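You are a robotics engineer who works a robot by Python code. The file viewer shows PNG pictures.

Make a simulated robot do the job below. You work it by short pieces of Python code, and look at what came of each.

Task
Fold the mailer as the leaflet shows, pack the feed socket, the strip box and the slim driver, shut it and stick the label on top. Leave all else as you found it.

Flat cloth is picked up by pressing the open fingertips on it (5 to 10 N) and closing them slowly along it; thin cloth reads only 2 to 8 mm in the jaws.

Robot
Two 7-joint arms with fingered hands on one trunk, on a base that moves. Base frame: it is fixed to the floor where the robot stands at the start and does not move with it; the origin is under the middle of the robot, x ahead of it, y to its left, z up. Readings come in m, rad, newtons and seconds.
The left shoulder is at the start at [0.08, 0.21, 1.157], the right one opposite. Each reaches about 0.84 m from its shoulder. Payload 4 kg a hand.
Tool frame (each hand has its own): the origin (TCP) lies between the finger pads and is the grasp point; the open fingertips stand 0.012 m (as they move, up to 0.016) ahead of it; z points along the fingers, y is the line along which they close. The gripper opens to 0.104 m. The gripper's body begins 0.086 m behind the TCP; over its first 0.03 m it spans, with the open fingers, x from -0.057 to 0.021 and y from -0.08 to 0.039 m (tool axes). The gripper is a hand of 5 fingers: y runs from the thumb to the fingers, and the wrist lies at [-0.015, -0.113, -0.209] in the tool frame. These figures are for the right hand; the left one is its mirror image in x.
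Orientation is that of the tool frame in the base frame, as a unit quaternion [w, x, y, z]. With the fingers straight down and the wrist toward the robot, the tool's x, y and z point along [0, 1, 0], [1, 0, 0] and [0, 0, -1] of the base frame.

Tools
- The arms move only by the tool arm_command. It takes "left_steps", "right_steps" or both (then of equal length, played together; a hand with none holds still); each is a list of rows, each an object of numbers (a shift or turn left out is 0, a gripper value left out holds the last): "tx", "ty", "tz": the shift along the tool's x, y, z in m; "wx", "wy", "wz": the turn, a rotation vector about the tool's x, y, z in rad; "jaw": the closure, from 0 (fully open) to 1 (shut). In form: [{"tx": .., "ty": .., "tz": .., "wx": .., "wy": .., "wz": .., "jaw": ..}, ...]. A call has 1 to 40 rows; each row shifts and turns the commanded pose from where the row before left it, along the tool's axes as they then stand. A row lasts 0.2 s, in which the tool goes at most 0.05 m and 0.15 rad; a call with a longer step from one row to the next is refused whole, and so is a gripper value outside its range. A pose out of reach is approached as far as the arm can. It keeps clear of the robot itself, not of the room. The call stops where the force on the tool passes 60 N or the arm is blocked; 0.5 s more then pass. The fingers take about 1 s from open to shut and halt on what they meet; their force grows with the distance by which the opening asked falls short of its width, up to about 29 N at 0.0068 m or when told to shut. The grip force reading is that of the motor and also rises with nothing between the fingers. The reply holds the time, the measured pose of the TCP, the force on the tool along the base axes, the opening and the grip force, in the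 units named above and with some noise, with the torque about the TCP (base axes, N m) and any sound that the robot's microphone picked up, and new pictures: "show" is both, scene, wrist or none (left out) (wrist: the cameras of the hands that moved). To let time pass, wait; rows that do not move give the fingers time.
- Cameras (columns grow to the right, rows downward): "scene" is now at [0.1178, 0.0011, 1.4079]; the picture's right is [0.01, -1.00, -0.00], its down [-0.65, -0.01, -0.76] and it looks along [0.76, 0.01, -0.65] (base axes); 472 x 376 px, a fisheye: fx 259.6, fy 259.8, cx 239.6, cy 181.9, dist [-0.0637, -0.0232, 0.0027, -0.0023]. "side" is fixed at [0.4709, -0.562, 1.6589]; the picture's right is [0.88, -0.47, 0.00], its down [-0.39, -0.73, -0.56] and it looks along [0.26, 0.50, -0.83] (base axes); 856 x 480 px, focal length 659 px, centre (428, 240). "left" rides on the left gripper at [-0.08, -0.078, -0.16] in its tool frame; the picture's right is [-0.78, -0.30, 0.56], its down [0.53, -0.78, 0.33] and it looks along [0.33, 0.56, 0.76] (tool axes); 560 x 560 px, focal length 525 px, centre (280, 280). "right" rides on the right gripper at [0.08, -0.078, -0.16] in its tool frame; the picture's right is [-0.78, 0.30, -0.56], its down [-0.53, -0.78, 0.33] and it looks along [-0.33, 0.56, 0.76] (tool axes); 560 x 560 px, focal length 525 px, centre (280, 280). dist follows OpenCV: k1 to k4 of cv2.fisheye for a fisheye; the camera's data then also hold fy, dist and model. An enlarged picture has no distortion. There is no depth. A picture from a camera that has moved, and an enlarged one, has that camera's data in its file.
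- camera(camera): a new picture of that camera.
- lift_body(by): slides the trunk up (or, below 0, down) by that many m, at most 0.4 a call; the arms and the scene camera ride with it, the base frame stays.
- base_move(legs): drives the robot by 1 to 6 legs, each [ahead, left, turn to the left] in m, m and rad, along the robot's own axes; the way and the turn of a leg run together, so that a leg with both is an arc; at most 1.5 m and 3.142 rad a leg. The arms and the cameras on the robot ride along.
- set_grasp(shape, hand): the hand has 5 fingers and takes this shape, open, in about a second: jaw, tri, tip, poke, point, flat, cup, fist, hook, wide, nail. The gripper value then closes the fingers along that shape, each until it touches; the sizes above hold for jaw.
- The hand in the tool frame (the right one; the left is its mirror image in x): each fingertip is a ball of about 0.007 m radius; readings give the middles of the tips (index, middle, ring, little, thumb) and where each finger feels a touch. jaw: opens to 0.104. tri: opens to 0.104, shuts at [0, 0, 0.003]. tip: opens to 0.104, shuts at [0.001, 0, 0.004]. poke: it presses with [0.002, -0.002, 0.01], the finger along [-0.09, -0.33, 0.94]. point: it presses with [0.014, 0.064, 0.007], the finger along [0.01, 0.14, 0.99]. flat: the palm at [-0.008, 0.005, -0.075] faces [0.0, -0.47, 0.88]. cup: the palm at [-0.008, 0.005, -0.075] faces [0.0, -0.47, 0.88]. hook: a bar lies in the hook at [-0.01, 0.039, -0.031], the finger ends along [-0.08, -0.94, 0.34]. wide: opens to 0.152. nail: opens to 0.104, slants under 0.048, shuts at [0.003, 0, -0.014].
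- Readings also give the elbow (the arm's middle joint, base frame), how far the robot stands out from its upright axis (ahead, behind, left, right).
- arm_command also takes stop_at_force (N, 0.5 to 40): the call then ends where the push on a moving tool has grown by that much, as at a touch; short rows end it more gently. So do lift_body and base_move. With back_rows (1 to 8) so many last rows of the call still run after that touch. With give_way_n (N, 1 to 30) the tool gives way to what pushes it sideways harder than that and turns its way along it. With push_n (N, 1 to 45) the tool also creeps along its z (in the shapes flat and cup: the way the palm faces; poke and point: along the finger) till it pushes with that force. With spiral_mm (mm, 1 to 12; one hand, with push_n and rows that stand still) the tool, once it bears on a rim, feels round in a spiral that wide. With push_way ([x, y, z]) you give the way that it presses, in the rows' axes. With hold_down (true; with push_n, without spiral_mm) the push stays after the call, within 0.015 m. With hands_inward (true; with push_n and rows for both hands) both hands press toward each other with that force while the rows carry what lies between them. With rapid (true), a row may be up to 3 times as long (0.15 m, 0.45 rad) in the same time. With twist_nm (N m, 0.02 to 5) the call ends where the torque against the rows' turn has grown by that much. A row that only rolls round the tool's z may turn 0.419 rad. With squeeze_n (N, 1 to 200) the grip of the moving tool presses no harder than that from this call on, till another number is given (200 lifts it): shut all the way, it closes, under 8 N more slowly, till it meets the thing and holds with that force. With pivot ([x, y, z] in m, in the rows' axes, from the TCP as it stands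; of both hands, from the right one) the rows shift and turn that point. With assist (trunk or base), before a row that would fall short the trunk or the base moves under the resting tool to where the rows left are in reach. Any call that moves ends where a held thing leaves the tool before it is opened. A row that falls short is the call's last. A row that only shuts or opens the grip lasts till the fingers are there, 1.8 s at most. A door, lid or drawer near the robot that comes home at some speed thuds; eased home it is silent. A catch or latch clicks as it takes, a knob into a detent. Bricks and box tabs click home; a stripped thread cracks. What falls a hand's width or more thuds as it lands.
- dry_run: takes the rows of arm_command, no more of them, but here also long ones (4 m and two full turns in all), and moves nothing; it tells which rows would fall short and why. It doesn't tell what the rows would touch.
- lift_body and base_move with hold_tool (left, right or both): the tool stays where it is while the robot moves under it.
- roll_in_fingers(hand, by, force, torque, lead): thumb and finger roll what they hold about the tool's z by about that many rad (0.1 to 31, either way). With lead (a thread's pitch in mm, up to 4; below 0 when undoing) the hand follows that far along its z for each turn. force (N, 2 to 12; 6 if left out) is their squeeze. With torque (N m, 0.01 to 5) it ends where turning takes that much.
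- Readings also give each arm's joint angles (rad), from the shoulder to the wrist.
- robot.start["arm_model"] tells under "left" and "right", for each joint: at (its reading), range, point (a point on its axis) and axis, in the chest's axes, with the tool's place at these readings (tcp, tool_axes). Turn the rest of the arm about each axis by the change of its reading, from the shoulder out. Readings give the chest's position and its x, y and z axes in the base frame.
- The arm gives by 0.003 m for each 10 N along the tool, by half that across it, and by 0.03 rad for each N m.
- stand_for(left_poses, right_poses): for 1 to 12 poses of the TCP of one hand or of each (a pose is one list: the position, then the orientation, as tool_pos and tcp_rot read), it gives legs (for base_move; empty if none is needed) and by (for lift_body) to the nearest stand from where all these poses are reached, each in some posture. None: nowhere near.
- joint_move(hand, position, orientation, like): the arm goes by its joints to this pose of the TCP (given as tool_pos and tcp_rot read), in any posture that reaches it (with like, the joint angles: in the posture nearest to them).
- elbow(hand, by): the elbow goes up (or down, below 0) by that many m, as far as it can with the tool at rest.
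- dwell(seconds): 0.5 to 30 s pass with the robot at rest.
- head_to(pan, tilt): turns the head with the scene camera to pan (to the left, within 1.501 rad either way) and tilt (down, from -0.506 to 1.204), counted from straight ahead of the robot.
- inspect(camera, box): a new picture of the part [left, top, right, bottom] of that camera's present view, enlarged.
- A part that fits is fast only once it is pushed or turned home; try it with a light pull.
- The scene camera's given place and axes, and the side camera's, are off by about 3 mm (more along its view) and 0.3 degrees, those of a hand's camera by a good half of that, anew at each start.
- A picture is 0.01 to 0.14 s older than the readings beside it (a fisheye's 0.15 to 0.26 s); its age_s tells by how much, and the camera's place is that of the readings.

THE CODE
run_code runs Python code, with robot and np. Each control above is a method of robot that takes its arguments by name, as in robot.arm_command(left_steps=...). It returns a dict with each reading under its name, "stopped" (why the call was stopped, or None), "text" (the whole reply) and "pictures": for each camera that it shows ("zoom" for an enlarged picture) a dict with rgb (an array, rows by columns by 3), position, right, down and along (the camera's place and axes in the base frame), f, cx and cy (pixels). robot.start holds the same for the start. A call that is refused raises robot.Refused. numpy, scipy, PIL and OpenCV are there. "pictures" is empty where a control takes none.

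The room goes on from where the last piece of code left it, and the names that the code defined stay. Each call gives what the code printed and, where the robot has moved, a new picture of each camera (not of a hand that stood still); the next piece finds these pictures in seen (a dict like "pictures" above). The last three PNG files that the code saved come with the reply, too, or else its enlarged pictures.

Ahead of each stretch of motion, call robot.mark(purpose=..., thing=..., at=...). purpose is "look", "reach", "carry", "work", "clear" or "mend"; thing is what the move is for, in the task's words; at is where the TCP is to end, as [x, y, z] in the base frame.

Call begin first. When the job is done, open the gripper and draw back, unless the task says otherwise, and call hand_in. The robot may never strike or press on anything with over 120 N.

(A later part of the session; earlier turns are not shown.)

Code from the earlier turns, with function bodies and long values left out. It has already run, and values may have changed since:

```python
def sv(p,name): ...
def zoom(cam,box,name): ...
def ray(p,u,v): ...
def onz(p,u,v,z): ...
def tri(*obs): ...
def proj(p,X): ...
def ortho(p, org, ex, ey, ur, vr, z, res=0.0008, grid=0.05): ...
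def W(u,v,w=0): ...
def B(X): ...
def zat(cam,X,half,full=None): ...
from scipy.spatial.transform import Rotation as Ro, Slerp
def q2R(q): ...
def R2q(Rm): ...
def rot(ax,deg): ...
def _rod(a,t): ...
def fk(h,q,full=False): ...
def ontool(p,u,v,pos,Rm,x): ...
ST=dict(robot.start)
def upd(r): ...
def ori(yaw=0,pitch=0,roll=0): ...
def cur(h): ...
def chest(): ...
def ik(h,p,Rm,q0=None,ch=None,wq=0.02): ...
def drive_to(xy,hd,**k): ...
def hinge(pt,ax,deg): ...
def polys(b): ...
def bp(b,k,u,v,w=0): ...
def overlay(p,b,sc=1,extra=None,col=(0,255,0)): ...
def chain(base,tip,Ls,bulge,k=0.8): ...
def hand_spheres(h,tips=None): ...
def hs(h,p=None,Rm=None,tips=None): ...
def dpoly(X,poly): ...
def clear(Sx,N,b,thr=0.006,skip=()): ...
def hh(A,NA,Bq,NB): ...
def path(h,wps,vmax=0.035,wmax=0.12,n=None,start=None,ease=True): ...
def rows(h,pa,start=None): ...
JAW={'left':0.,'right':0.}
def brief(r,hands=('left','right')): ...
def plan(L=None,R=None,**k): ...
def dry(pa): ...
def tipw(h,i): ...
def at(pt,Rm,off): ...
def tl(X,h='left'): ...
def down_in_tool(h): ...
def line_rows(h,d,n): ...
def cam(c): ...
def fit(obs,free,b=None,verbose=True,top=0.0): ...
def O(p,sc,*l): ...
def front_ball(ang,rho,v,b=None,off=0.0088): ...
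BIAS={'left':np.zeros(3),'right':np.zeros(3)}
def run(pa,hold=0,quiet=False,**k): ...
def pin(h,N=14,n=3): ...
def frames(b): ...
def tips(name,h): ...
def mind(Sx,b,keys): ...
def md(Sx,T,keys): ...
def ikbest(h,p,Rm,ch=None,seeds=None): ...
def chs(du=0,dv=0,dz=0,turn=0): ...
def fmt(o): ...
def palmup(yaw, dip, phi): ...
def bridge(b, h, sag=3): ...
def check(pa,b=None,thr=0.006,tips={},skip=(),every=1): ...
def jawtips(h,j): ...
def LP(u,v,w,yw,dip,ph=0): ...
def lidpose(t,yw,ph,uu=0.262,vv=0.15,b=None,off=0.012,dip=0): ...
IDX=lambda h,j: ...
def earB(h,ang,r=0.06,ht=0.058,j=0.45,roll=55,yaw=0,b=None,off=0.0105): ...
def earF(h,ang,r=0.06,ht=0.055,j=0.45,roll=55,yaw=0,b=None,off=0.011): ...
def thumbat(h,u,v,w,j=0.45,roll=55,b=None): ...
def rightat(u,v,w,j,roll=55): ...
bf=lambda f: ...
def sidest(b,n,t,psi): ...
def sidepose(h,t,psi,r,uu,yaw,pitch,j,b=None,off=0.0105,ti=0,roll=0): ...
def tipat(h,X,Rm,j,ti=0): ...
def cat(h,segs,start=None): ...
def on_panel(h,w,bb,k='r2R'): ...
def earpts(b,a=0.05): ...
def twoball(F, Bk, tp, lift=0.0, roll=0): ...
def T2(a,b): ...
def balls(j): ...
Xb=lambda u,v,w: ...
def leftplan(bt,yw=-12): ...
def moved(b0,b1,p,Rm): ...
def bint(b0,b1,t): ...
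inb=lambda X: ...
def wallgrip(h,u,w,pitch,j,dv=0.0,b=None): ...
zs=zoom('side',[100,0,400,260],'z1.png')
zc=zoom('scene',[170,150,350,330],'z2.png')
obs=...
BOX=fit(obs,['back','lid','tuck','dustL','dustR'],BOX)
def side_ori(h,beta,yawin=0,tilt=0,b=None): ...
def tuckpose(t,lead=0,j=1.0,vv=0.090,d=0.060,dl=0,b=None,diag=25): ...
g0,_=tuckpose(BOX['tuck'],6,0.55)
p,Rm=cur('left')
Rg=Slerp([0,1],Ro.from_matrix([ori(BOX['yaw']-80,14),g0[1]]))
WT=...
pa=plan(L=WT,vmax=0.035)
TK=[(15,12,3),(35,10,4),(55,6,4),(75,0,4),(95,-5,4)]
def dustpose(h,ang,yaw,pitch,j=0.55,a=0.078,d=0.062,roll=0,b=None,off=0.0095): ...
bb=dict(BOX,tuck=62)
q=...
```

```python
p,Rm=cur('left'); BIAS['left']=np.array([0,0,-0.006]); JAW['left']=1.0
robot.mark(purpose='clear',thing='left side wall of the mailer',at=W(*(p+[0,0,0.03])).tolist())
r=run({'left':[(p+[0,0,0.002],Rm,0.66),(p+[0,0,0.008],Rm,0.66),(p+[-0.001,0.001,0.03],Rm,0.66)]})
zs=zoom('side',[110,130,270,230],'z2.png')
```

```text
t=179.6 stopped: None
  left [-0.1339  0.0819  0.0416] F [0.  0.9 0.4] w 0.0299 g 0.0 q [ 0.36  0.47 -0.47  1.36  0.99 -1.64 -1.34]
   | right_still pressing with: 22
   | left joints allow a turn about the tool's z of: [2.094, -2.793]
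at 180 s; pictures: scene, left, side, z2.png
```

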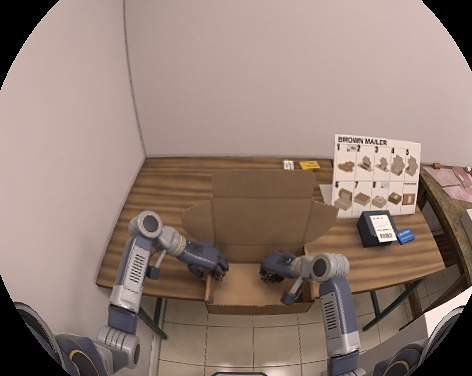

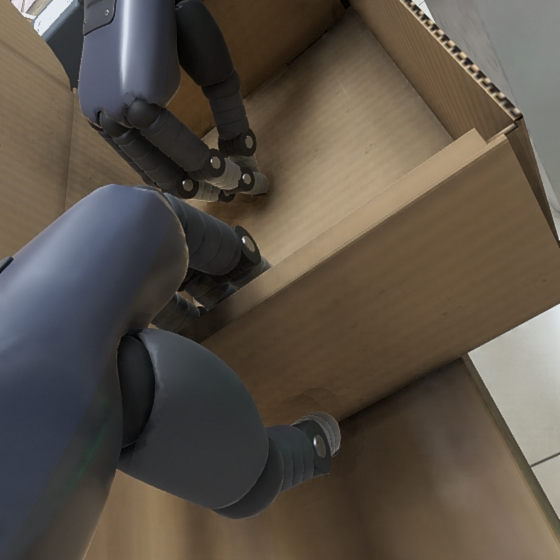

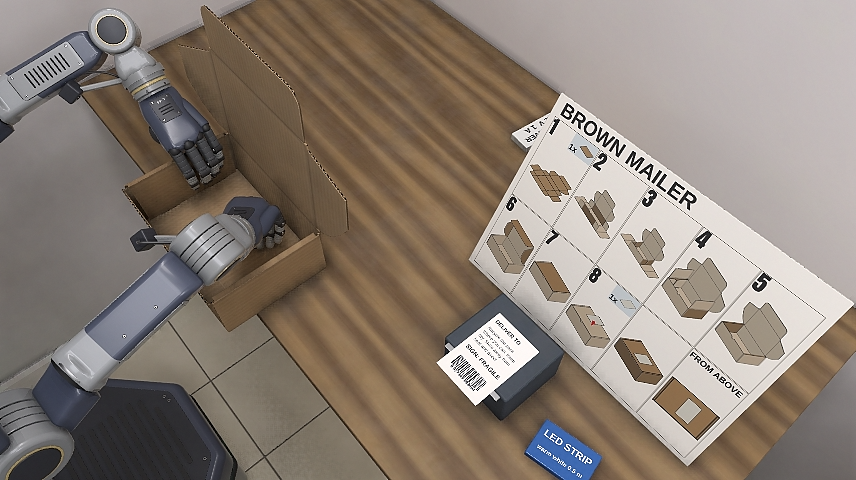

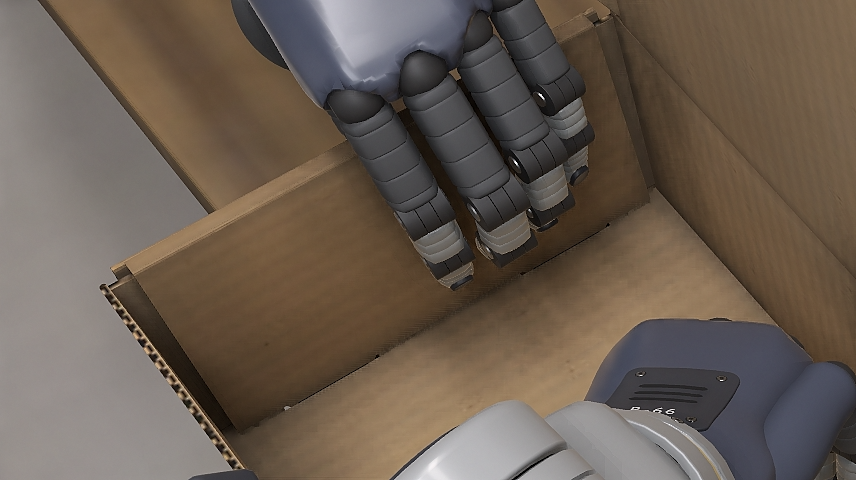

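```python
WT2=[WT[1],WT[2],(WT[3][0]+[-0.008,0,0],WT[3][1],0.5),WT[4],g0]
pa=plan(L=WT2,vmax=0.037,wmax=0.135); print(len(pa['left']))
robot.mark(purpose='reach',thing='tuck flap of the lid',at=W(*g0[0]).tolist())
r=run(pa)
r=upd(robot.arm_command(left_steps=[dict(jaw=1.0)],squeeze_n=200)); JAW['left']=1.0; brief(r,['left'])
```

```text
17
t=183.5 stopped: None
  left [-0.0372  0.0404  0.3183] F [-0.5 -0.3 -0.3] w 0.0462 g 0.0 q [ 0.2   0.63 -0.16  1.7   0.97 -1.32  0.65]
   | right_still pressing with: 22
   | left joints allow a turn about the tool's z of: [2.269, -2.793]
t=186.0 stopped: None
  left [-0.0377  0.0398  0.3175] F [ 0.2 -0.4  0.8] w 0.0002 g 29.7 q [ 0.2   0.63 -0.16  1.69  0.97 -1.32  0.64]
   | left_mean force: [0.1, -0.16, 0.12]
   | left_touch: [[-0.0058, 0.0002, 0.0047], [0.0128, -0.0022, 0.0033], [0.0266, -0.0039, 0.0004], -, [-0.0002, -0.0042, 0.0017]]
   | right_mean force: [-1.31, -0.94, 22.34]
   | right_still pressing with: 22
   | left joints allow a turn about the tool's z of: [2.269, -2.793]
at 186 s; pictures: scene, left, side
```

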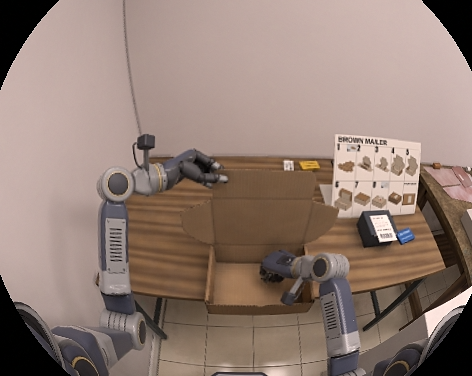

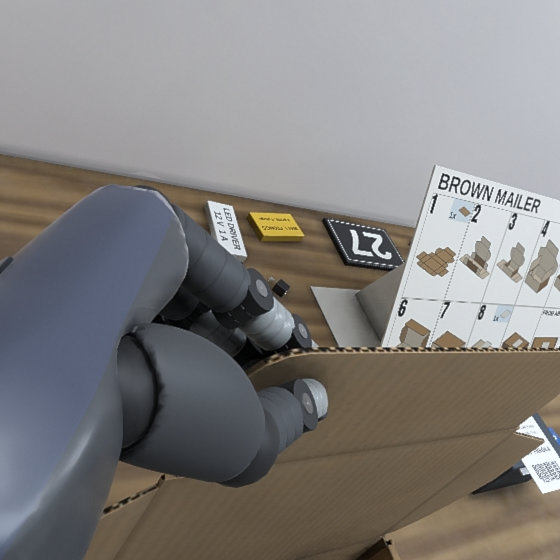

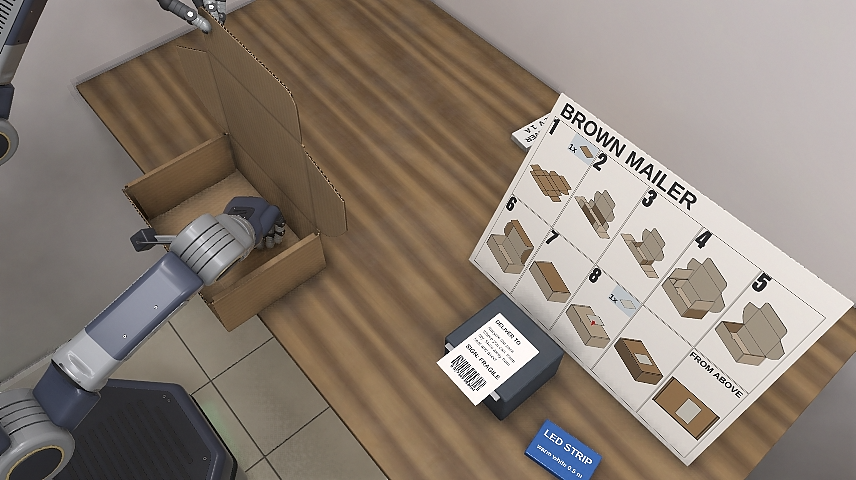

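```python
ZI_left=zoom('left',[190,180,330,320],'z1.png')
pa=plan(L=[tuckpose(t,ld,dl=dl)[0] for t,ld,dl in TK[:3]],vmax=0.014,wmax=0.11); print(len(pa['left']))
robot.mark(purpose='work',thing='tuck flap of the lid',at=W(*tuckpose(95,-5,dl=4)[0][0]).tolist())
r=run(pa); zs=zoom('side',[100,0,400,260],'z2.png'); sv(overlay(zs,tuckpose(55,dl=4)[1],1.5),'z2.png')
```

```text
10
t=188.4 stopped: None
  left [-0.1002  0.0412  0.3046] F [-2.2  0.4 10.8] w 0.0002 g 28.8 q [ 0.19  0.12 -0.1   1.78  1.79 -0.9  -0.91]
   | left_touch: [[-0.0084, 0.0037, 0.0051], [0.0098, -0.003, 0.0019], [0.0245, -0.0074, -0.0021], -, [-0.0015, -0.0034, 0.002]]
   | right_still pressing with: 22
   | left joints allow a turn about the tool's z of: [2.618, -3.142]
at 188 s; pictures: scene, left, side, z1.png, z2.png
```

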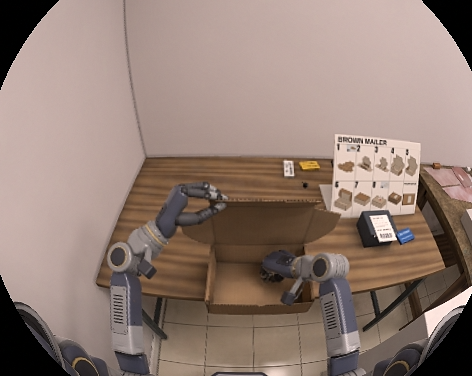

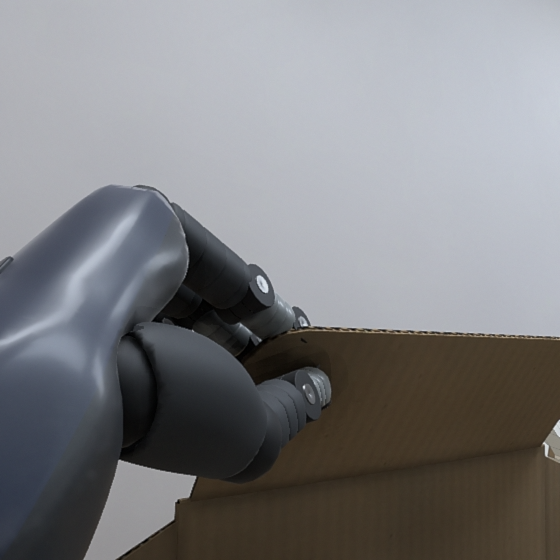

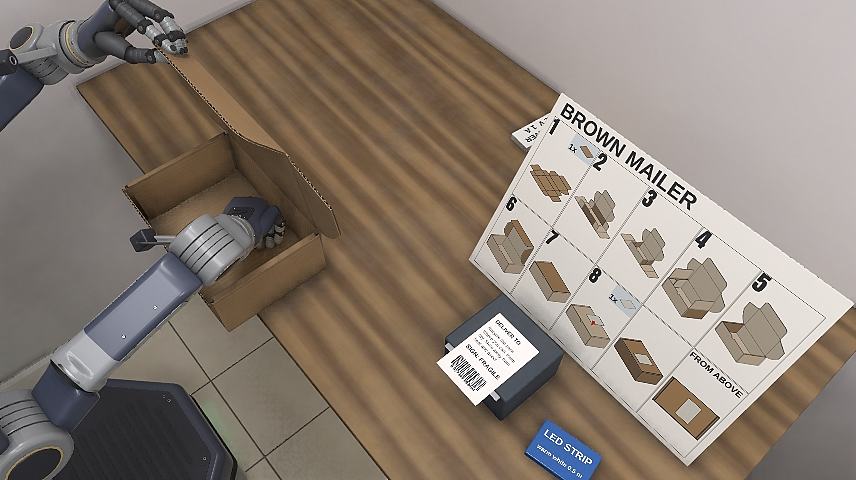

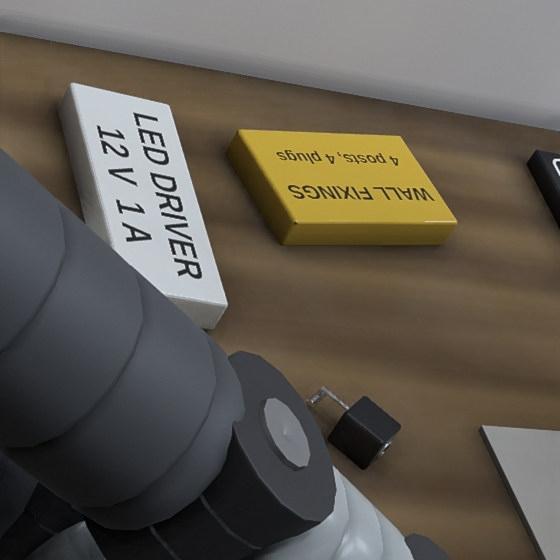

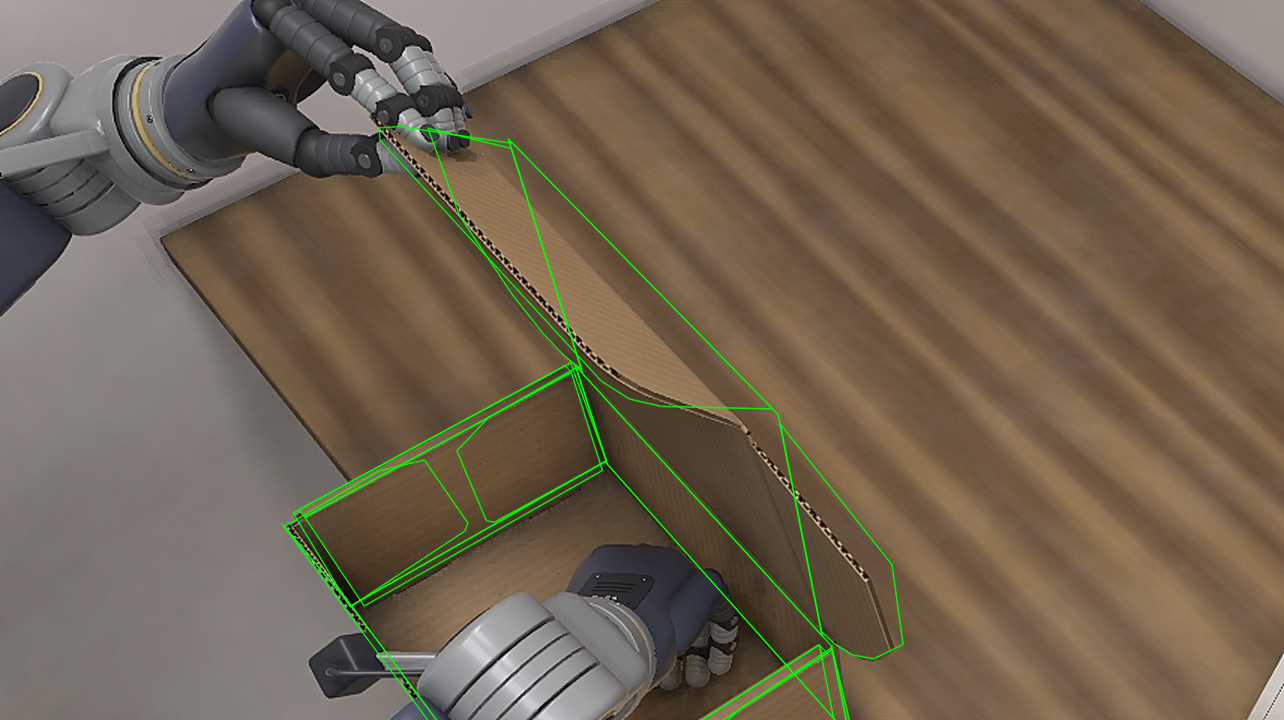

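```python
BIAS['left']=tuckpose(55,6,dl=4)[0][0]-cur('left')[0]; print(BIAS['left'])
pc=tuckpose(55,6,dl=4)[0]
pa={'left':path('left',[tuckpose(t,ld,dl=dl)[0] for t,ld,dl in [(75,0,4),(99,-5,4)]],vmax=0.014,wmax=0.11,start=(pc[0],pc[1]))}
r=upd(robot.arm_command(left_steps=rows('left',pa['left'],(pc[0],pc[1])))); BIAS['left']=np.zeros(3); brief(r,['left'])
zs=zoom('side',[100,0,400,260],'z2.png'); bq=tuckpose(95,dl=4)[1]; sv(overlay(zs,bq,2),'z2.png')
```

```text
[-0.0005 -0.0009 -0.0099]
t=190.3 stopped: None
  left [-0.1112  0.0413  0.257 ] F [-0.8 -1.2  7.4] w 0.0002 g 29.3 q [ 0.13  0.18 -0.06  1.36  2.29 -1.33 -1.86]
   | left_touch: [[-0.0075, -0.0005, 0.004], [0.0102, -0.0011, 0.0044], [0.0225, -0.0011, -0.0001], [0.0417, -0.0005, -0.0092], [-0.0001, -0.0048, 0.0016]]
   | right_still pressing with: 22
   | left joints allow a turn about the tool's z of: [1.745, -1.222]
at 190 s; pictures: scene, left, side, z2.png
```

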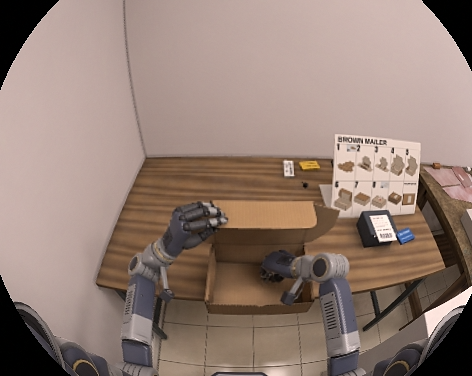

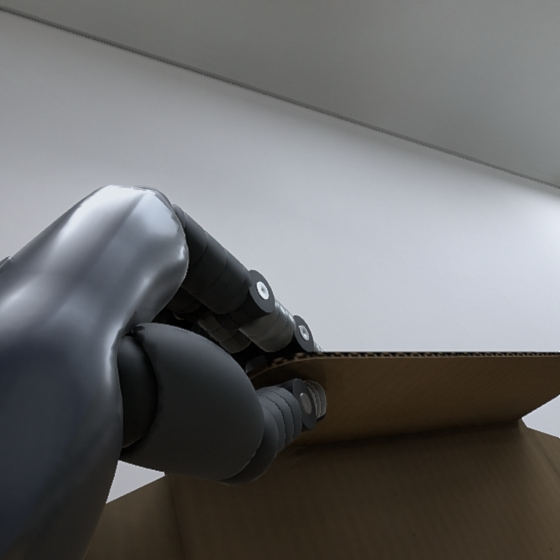

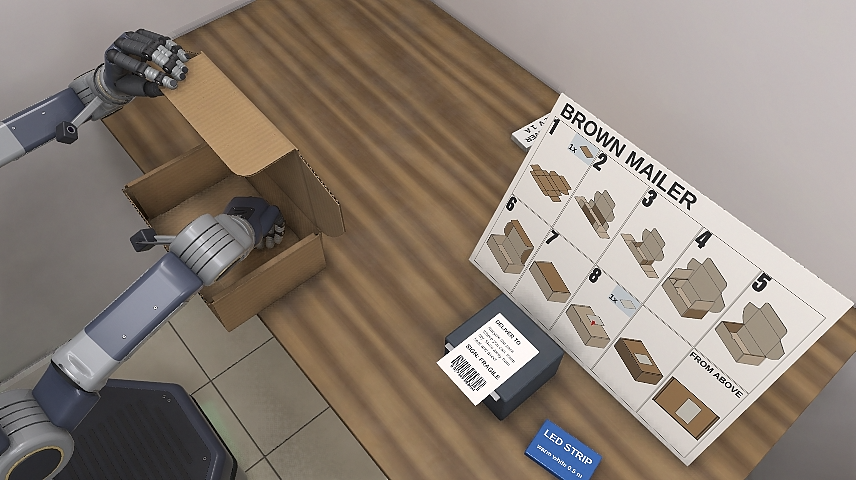

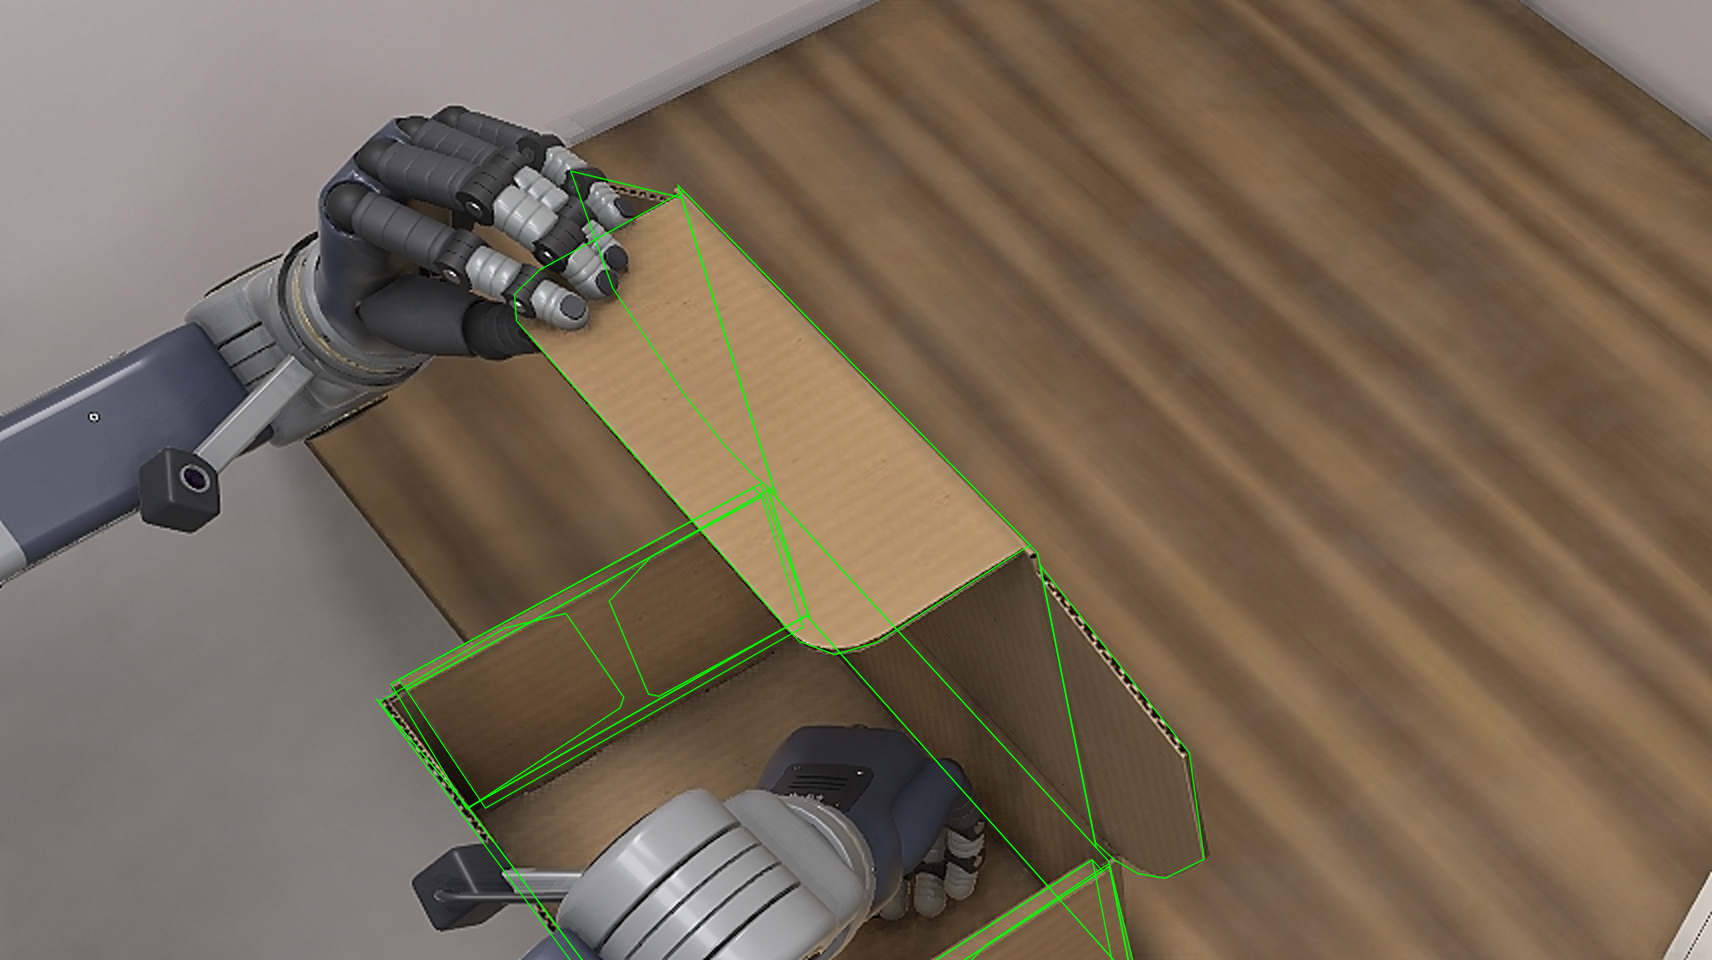

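```python
BOX['tuck']=62; BOX['lid']=-2
p,Rm=cur('left'); BIAS['left']=np.array([0,0,-0.005])
DS=[(11,-8,0,60),(35,0,0,60),(60,8,0,60),(90,14,0,58),(115,20,0,55),(136,24,0,52)]
def dp(h,s,b=None): return dustpose(h,s[0],-s[1],s[2],j=0.5,roll=s[3],b=b)
q=np.array(ST['left_joint angles'])
d0,_=dp('left',(2,-8,0,60))
Rg=Slerp([0,1],Ro.from_matrix([Rm,d0[1]]))
WD=[(p+[0.002,0.004,0.014],Rm,0.45),(p+[-0.018,0.06,0.016],Rg(0.12).as_matrix(),0.4),(np.array([-0.125,0.165,0.225]),Rg(0.55).as_matrix(),0.45),(d0[0]+[-0.006,0.042,0.012],Rg(0.95).as_matrix(),0.5),d0]
pa=plan(L=WD,vmax=0.035,wmax=0.135); print(len(pa['left'])); check(pa,thr=0.008)
for s in DS:
    w,b_=dp('left',s); Sx,N=hs('left',w[0],w[1],jawtips('left',w[2])); o=ik('left',w[0],w[1],q0=q); q=o[0]; print(s,w[0].round(3),'vmax %.3f'%(Sx[:,1]+Sx[:,3]).max(),fmt(o),clear(Sx,N,b_,0.008),hh(Sx,N,*hs('right')))
print(robot.dry_run(left_steps=rows('left',WD+[dp('left',s)[0] for s in DS]))['text'][:200])
```

```text
17
0 ('l', [-0.11, 0.042, 0.261], ['tuck/ring2:-6']) th2-palm:157 
1 ('l', [-0.109, 0.043, 0.268], ['tuck/idx3:-4']) th2-palm:155 
2 ('l', [-0.11, 0.047, 0.271], ['tuck/idx3:-1']) th3-palm:154 
3 ('l', [-0.124, 0.082, 0.273], []) th3-palm:177 
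4 ('l', [-0.129, 0.108, 0.273], []) th3-palm:197 
5 ('l', [-0.129, 0.124, 0.268], []) th3-palm:208 
6 ('l', [-0.128, 0.137, 0.259], []) th3-palm:216 
7 ('l', [-0.128, 0.149, 0.248], []) th3-palm:222 
8 ('l', [-0.126, 0.157, 0.236], []) th3-palm:227 
9 ('l', [-0.125, 0.164, 0.226], []) th3-palm:231 
10 ('l', [-0.121, 0.17, 0.216], []) th3-palm:234 WALL 0.432
11 ('l', [-0.113, 0.176, 0.206], []) th3-palm:237 WALL 0.438
12 ('l', [-0.102, 0.181, 0.196], []) th3-palm:239 WALL 0.442
13 ('l', [-0.091, 0.184, 0.186], []) th3-palm:240 WALL 0.445
14 ('l', [-0.083, 0.186, 0.177], []) th3-palm:241 WALL 0.446
15 ('l', [-0.078, 0.165, 0.167], []) th3-palm:219 
16 ('l', [-0.076, 0.144, 0.163], []) th3-palm:198 
(11, -8, 0, 60) [-0.086  0.144  0.164] vmax 0.404 [ 0.4   0.39 -0.03  1.49  1.13 -1.53  0.03] e=0.000/0.00 el=[-0.43  0.25  0.14] ['dustL/idx3:2'] th3-palm:198
(35, 0, 0, 60) [-0.112  0.133  0.165] vmax 0.380 [ 0.39  0.21 -0.02  1.73  1.07 -1.43  0.14] e=0.000/0.00 el=[-0.48  0.22  0.13] ['dustL/idx3:2'] th3-palm:185
(60, 8, 0, 60) [-0.134  0.112  0.166] vmax 0.341 [ 0.36  0.03 -0.05  1.93  0.96 -1.27  0.26] e=0.000/0.00 el=[-0.53  0.2   0.13] ['dustL/idx3:2'] th3-palm:165
(90, 14, 0, 58) [-0.147  0.079  0.167] vmax 0.290 [ 0.28 -0.1  -0.15  2.07  0.74 -1.1   0.44] e=0.000/0.00 el=[-0.57  0.2   0.13] ['dustL/idx3:3'] th3-palm:137
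(115, 20, 0, 55) [-0.145  0.048  0.168] vmax 0.237 [ 0.2  -0.13 -0.3   2.12  0.38 -0.99  0.74] e=0.000/0.00 el=[-0.58  0.2   0.13] ['dustL/idx3:2'] th3-palm:109
(136, 24, 0, 52) [-0.135  0.026  0.167] vmax 0.198 [ 0.12 -0.06 -0.41  2.1   0.09 -1.    1.01] e=0.000/0.00 el=[-0.56  0.21  0.13] ['dustL/idx3:3'] th3-palm:87
every row is in reach
left fingertips at the last pose, as now bent (base frame): [[0.471, 0.178, 0.946], [0.465, 0.187, 0.933], [0.458, 0.195, 0.925], [0.443, 0.212, 0.917], [0.457, 0.175, 0.942]]
at 190 s; pictures: scene, side
```

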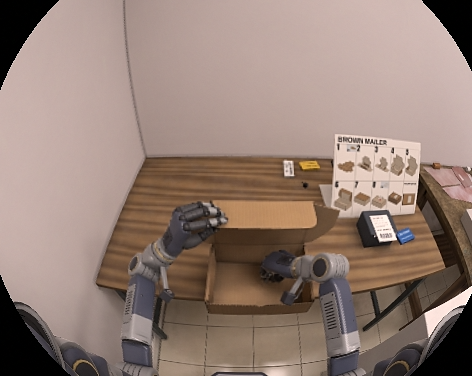

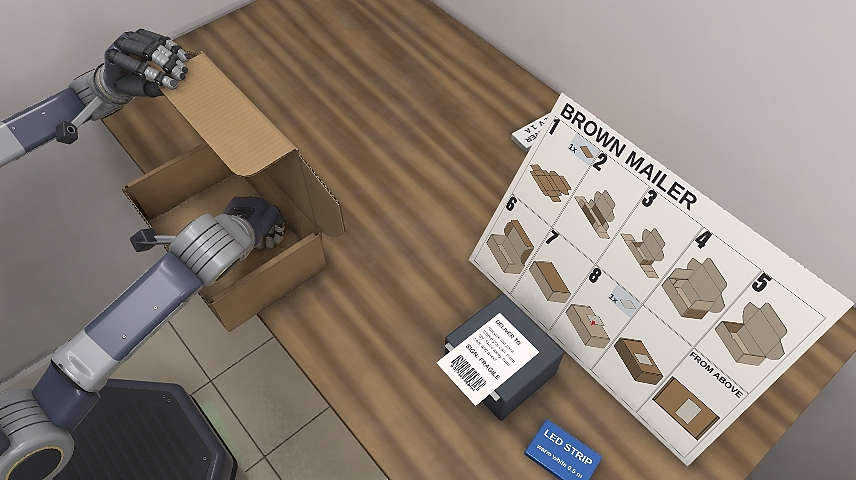

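```python
DS[0]=(11,0,0,58); d0,_=dp('left',(2,0,0,58)); Rg=Slerp([0,1],Ro.from_matrix([Rm,d0[1]]))
WD=[(p+[0.002,0.004,0.018],Rm,0.42),(p+[-0.018,0.06,0.02],Rg(0.12).as_matrix(),0.4),(np.array([-0.125,0.155,0.225]),Rg(0.55).as_matrix(),0.45),(d0[0]+[-0.006,0.037,0.012],Rg(0.95).as_matrix(),0.5),d0]
pa=plan(L=WD,vmax=0.035,wmax=0.135); check(pa,thr=0.006,every=2)
robot.mark(purpose='reach',thing='left dust flap of the lid',at=W(*d0[0]).tolist())
r=run(pa); zs=zoom('side',[100,0,400,260],'z2.png'); sv(overlay(zs,BOX,2),'z2.png')
```

```text
0 ('l', [-0.11, 0.041, 0.262], ['tuck/ring3:-7']) th2-palm:158 
2 ('l', [-0.109, 0.046, 0.275], ['tuck/idx3:5']) th3-palm:155 
4 ('l', [-0.129, 0.105, 0.277], []) th3-palm:197 
6 ('l', [-0.128, 0.131, 0.263], []) th3-palm:212 
8 ('l', [-0.127, 0.147, 0.239], []) th3-palm:217 
10 ('l', [-0.122, 0.16, 0.217], []) th3-palm:222 
12 ('l', [-0.104, 0.17, 0.198], []) th3-palm:226 
14 ('l', [-0.085, 0.176, 0.178], []) th3-palm:228 
16 ('l', [-0.077, 0.139, 0.163], []) th3-palm:189 
t=194.2 stopped: None
  left [-0.0785  0.1387  0.1625] F [-0.3 -0.1  0.7] w 0.0514 g 0.2 q [ 0.34  0.32 -0.    1.62  1.01 -1.43  0.15]
   | right_still pressing with: 22
   | left joints allow a turn about the tool's z of: [1.92, -2.967]
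at 194 s; pictures: scene, left, side, z2.png
```

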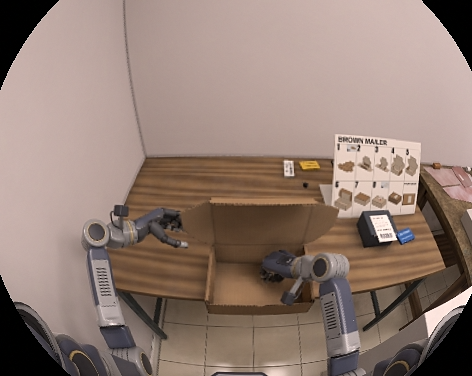

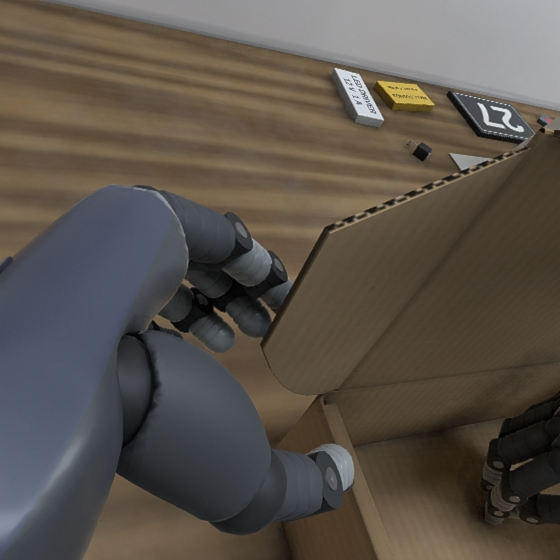

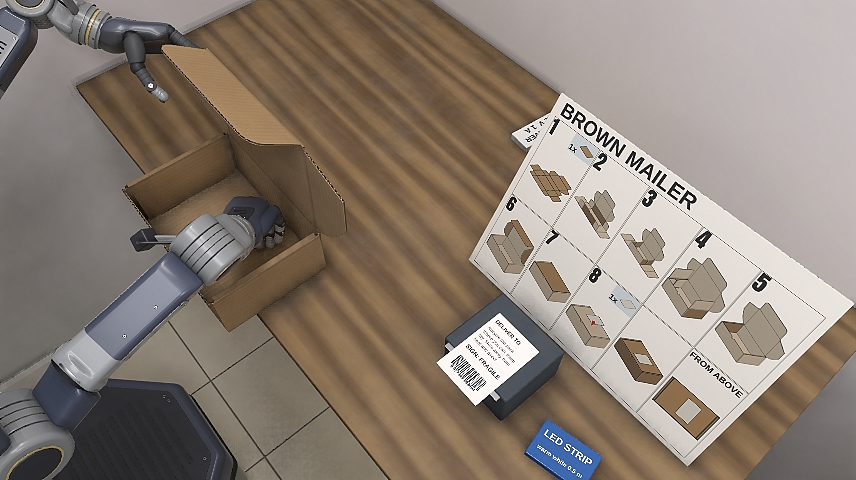

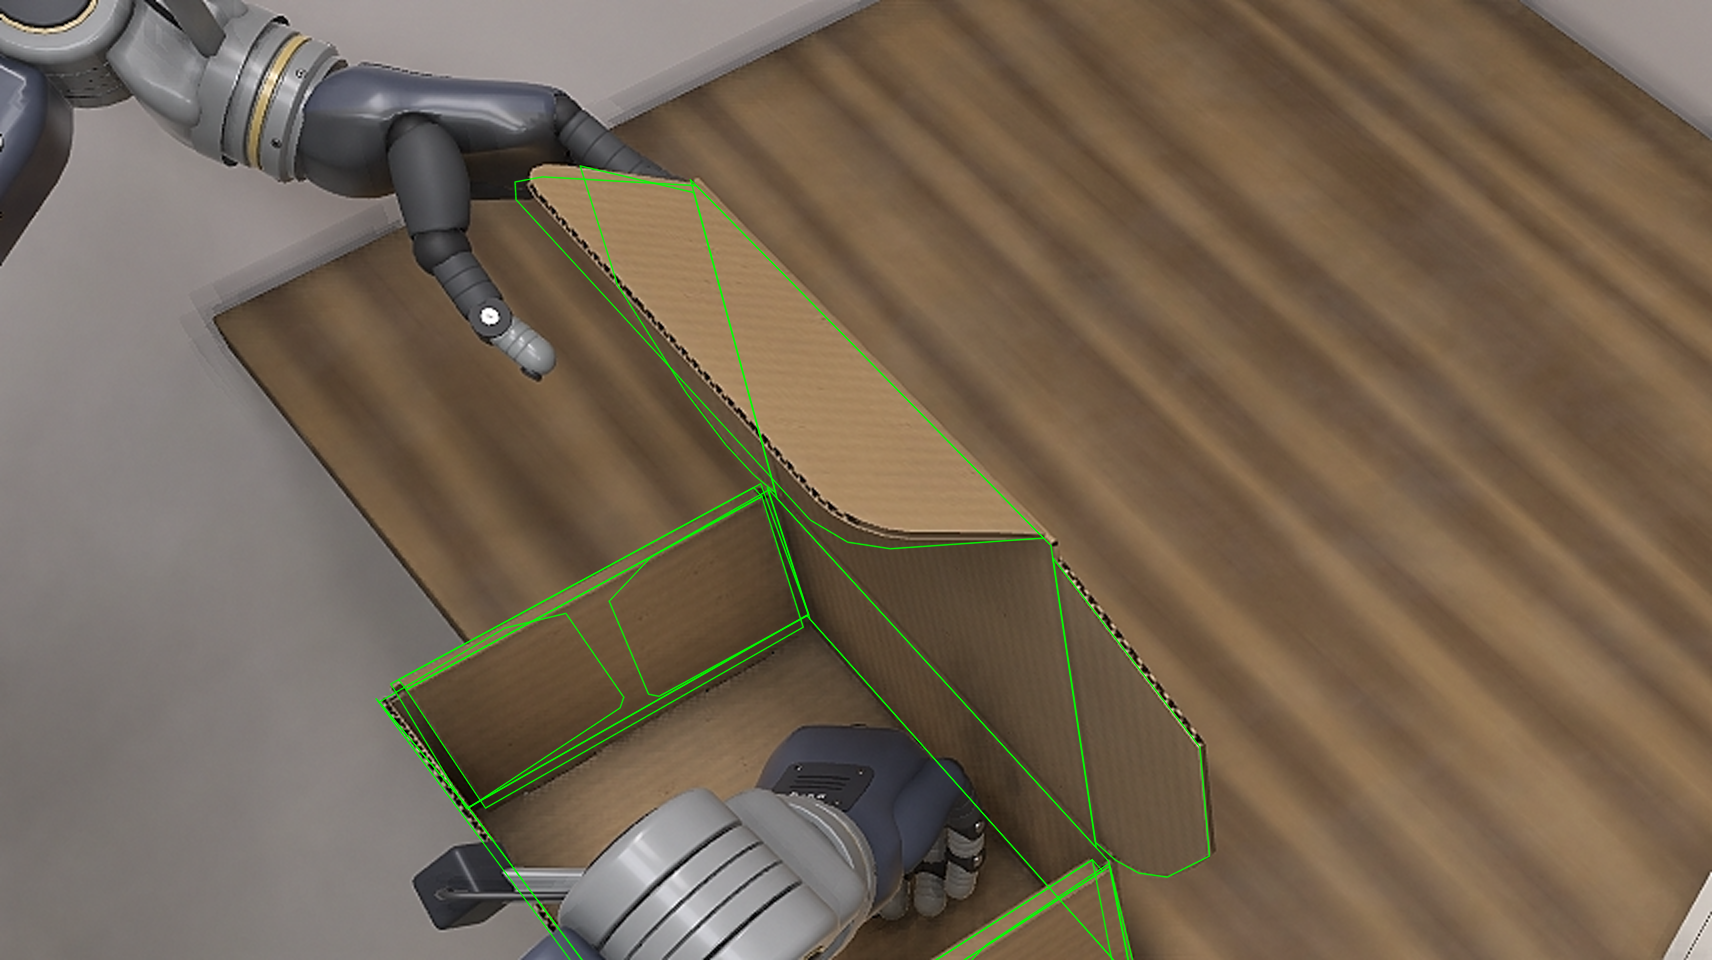

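```python
ZI_left2=zoom('left',[320,55,460,195],'z1.png')
BOX['tuck']=56; BOX['lid']=-3
DS=[(11,0,0,58),(35,3,0,58),(60,8,0,58),(90,14,0,57),(115,20,0,55),(134,24,0,52)]
pa=plan(L=[dp('left',s)[0] for s in DS],vmax=0.016,wmax=0.1); print(len(pa['left']))
robot.mark(purpose='work',thing='left dust flap of the lid',at=W(*pa['left'][-1][0]).tolist())
r=run(pa); zc=zoom('scene',[170,160,350,340],'z2.png'); sv(overlay(zc,dp('left',DS[-1])[1],2),'z2.png')
```

```text
11
t=196.9 stopped: None
  left [-0.1341  0.0295  0.1688] F [-0.5  1.7  1.2] w 0.0511 g 0.1 q [ 0.05 -0.06 -0.35  2.12  0.08 -1.02  1.02]
   | left_touch: [[-0.0097, 0.0324, 0.0123], -, -, -, -]
   | right_still pressing with: 22
   | left joints allow a turn about the tool's z of: [4.189, -1.222]
at 197 s; pictures: scene, left, side, z1.png, z2.png
```

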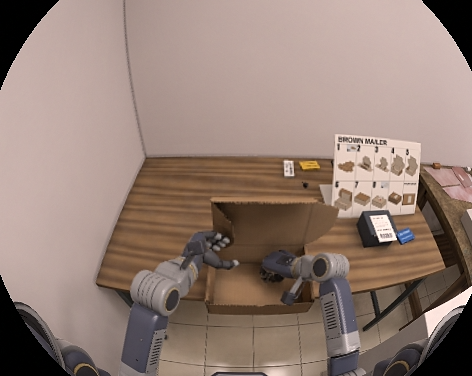

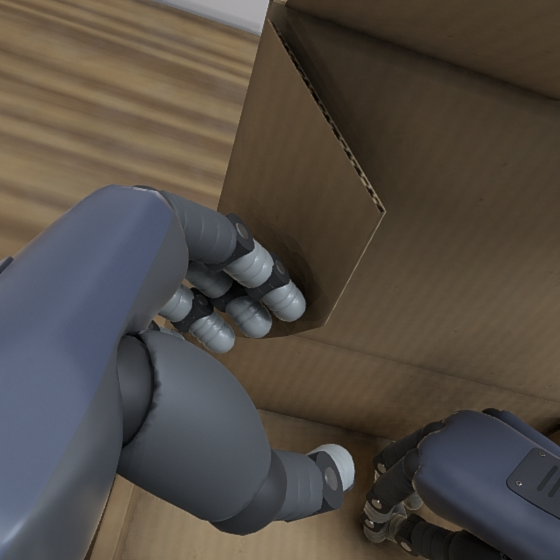

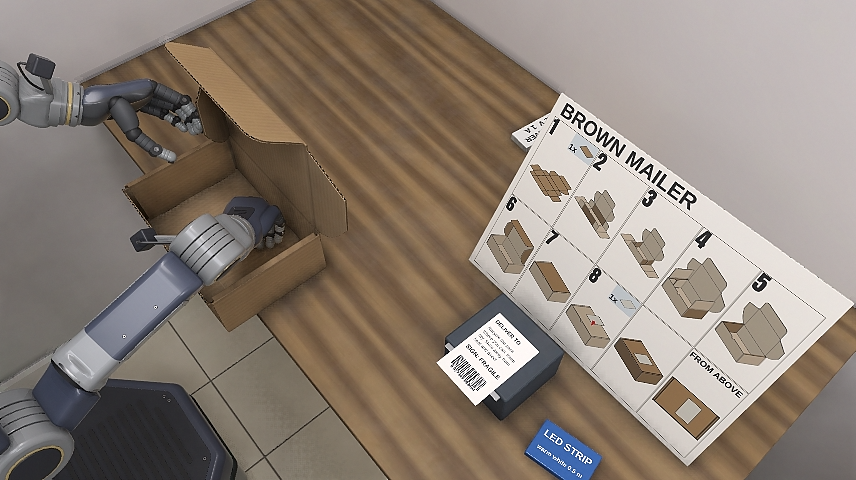

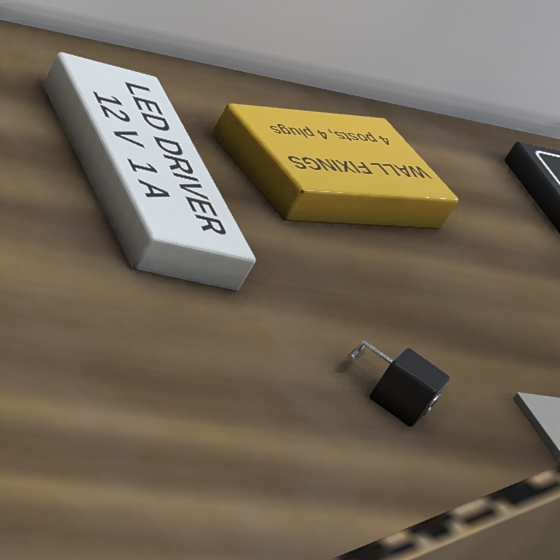

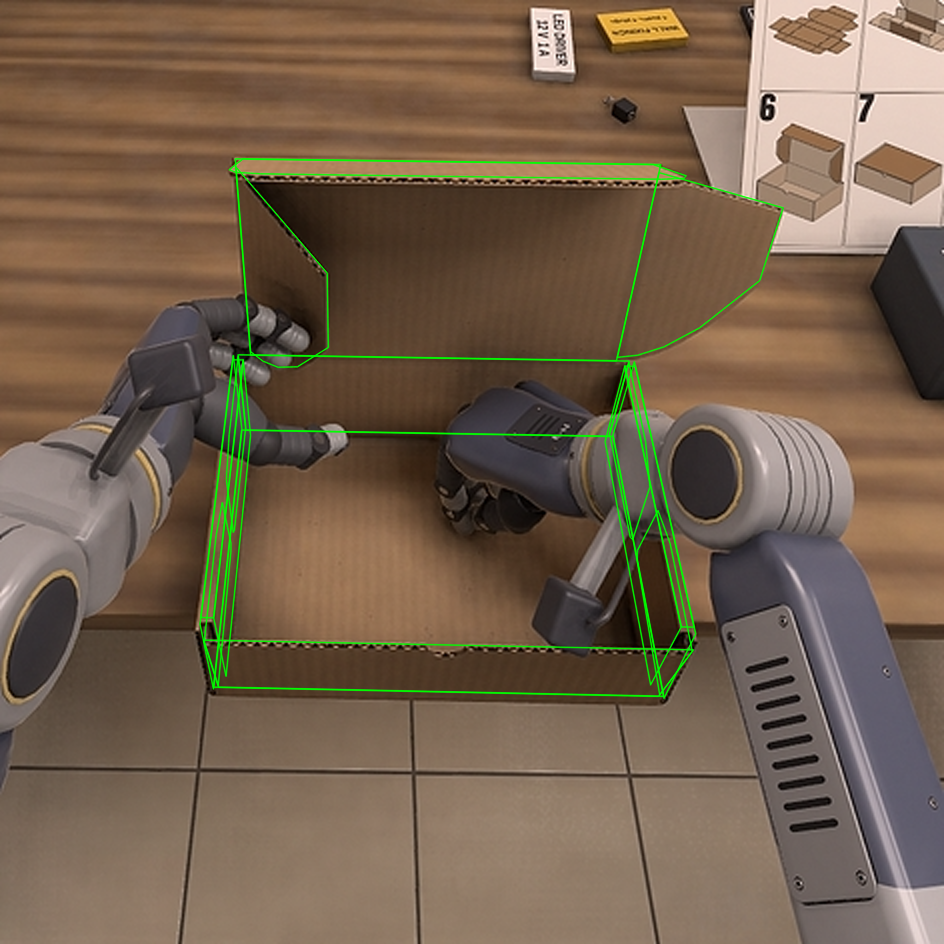

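```python
wl=[dustpose('left',112,-22,0,j=0.6,roll=50,d=0.066)[0],dustpose('left',78,-18,0,j=0.7,roll=44,d=0.07)[0]]
pa=plan(L=wl,vmax=0.02,wmax=0.1); print(len(pa['left']))
robot.mark(purpose='clear',thing='left dust flap of the lid',at=W(*pa['left'][-1][0]).tolist())
r=run(pa); zc=zoom('scene',[170,160,350,340],'z2.png'); sv(overlay(zc,dict(BOX,dustL=90),2),'z2.png'); sv(overlay(cam('left'),dict(BOX,dustL=90),2),'l.png')
```

```text
5
t=199.0 stopped: None
  left [-0.1393  0.0897  0.1695] F [-0.3 -0.4  0. ] w 0.0304 g 0.0 q [ 0.18  0.01 -0.18  2.15  0.37 -1.27  0.64]
   | right_still pressing with: 22
   | left joints allow a turn about the tool's z of: [3.84, -0.873]
at 199 s; pictures: scene, left, side, z2.png, l.png
```

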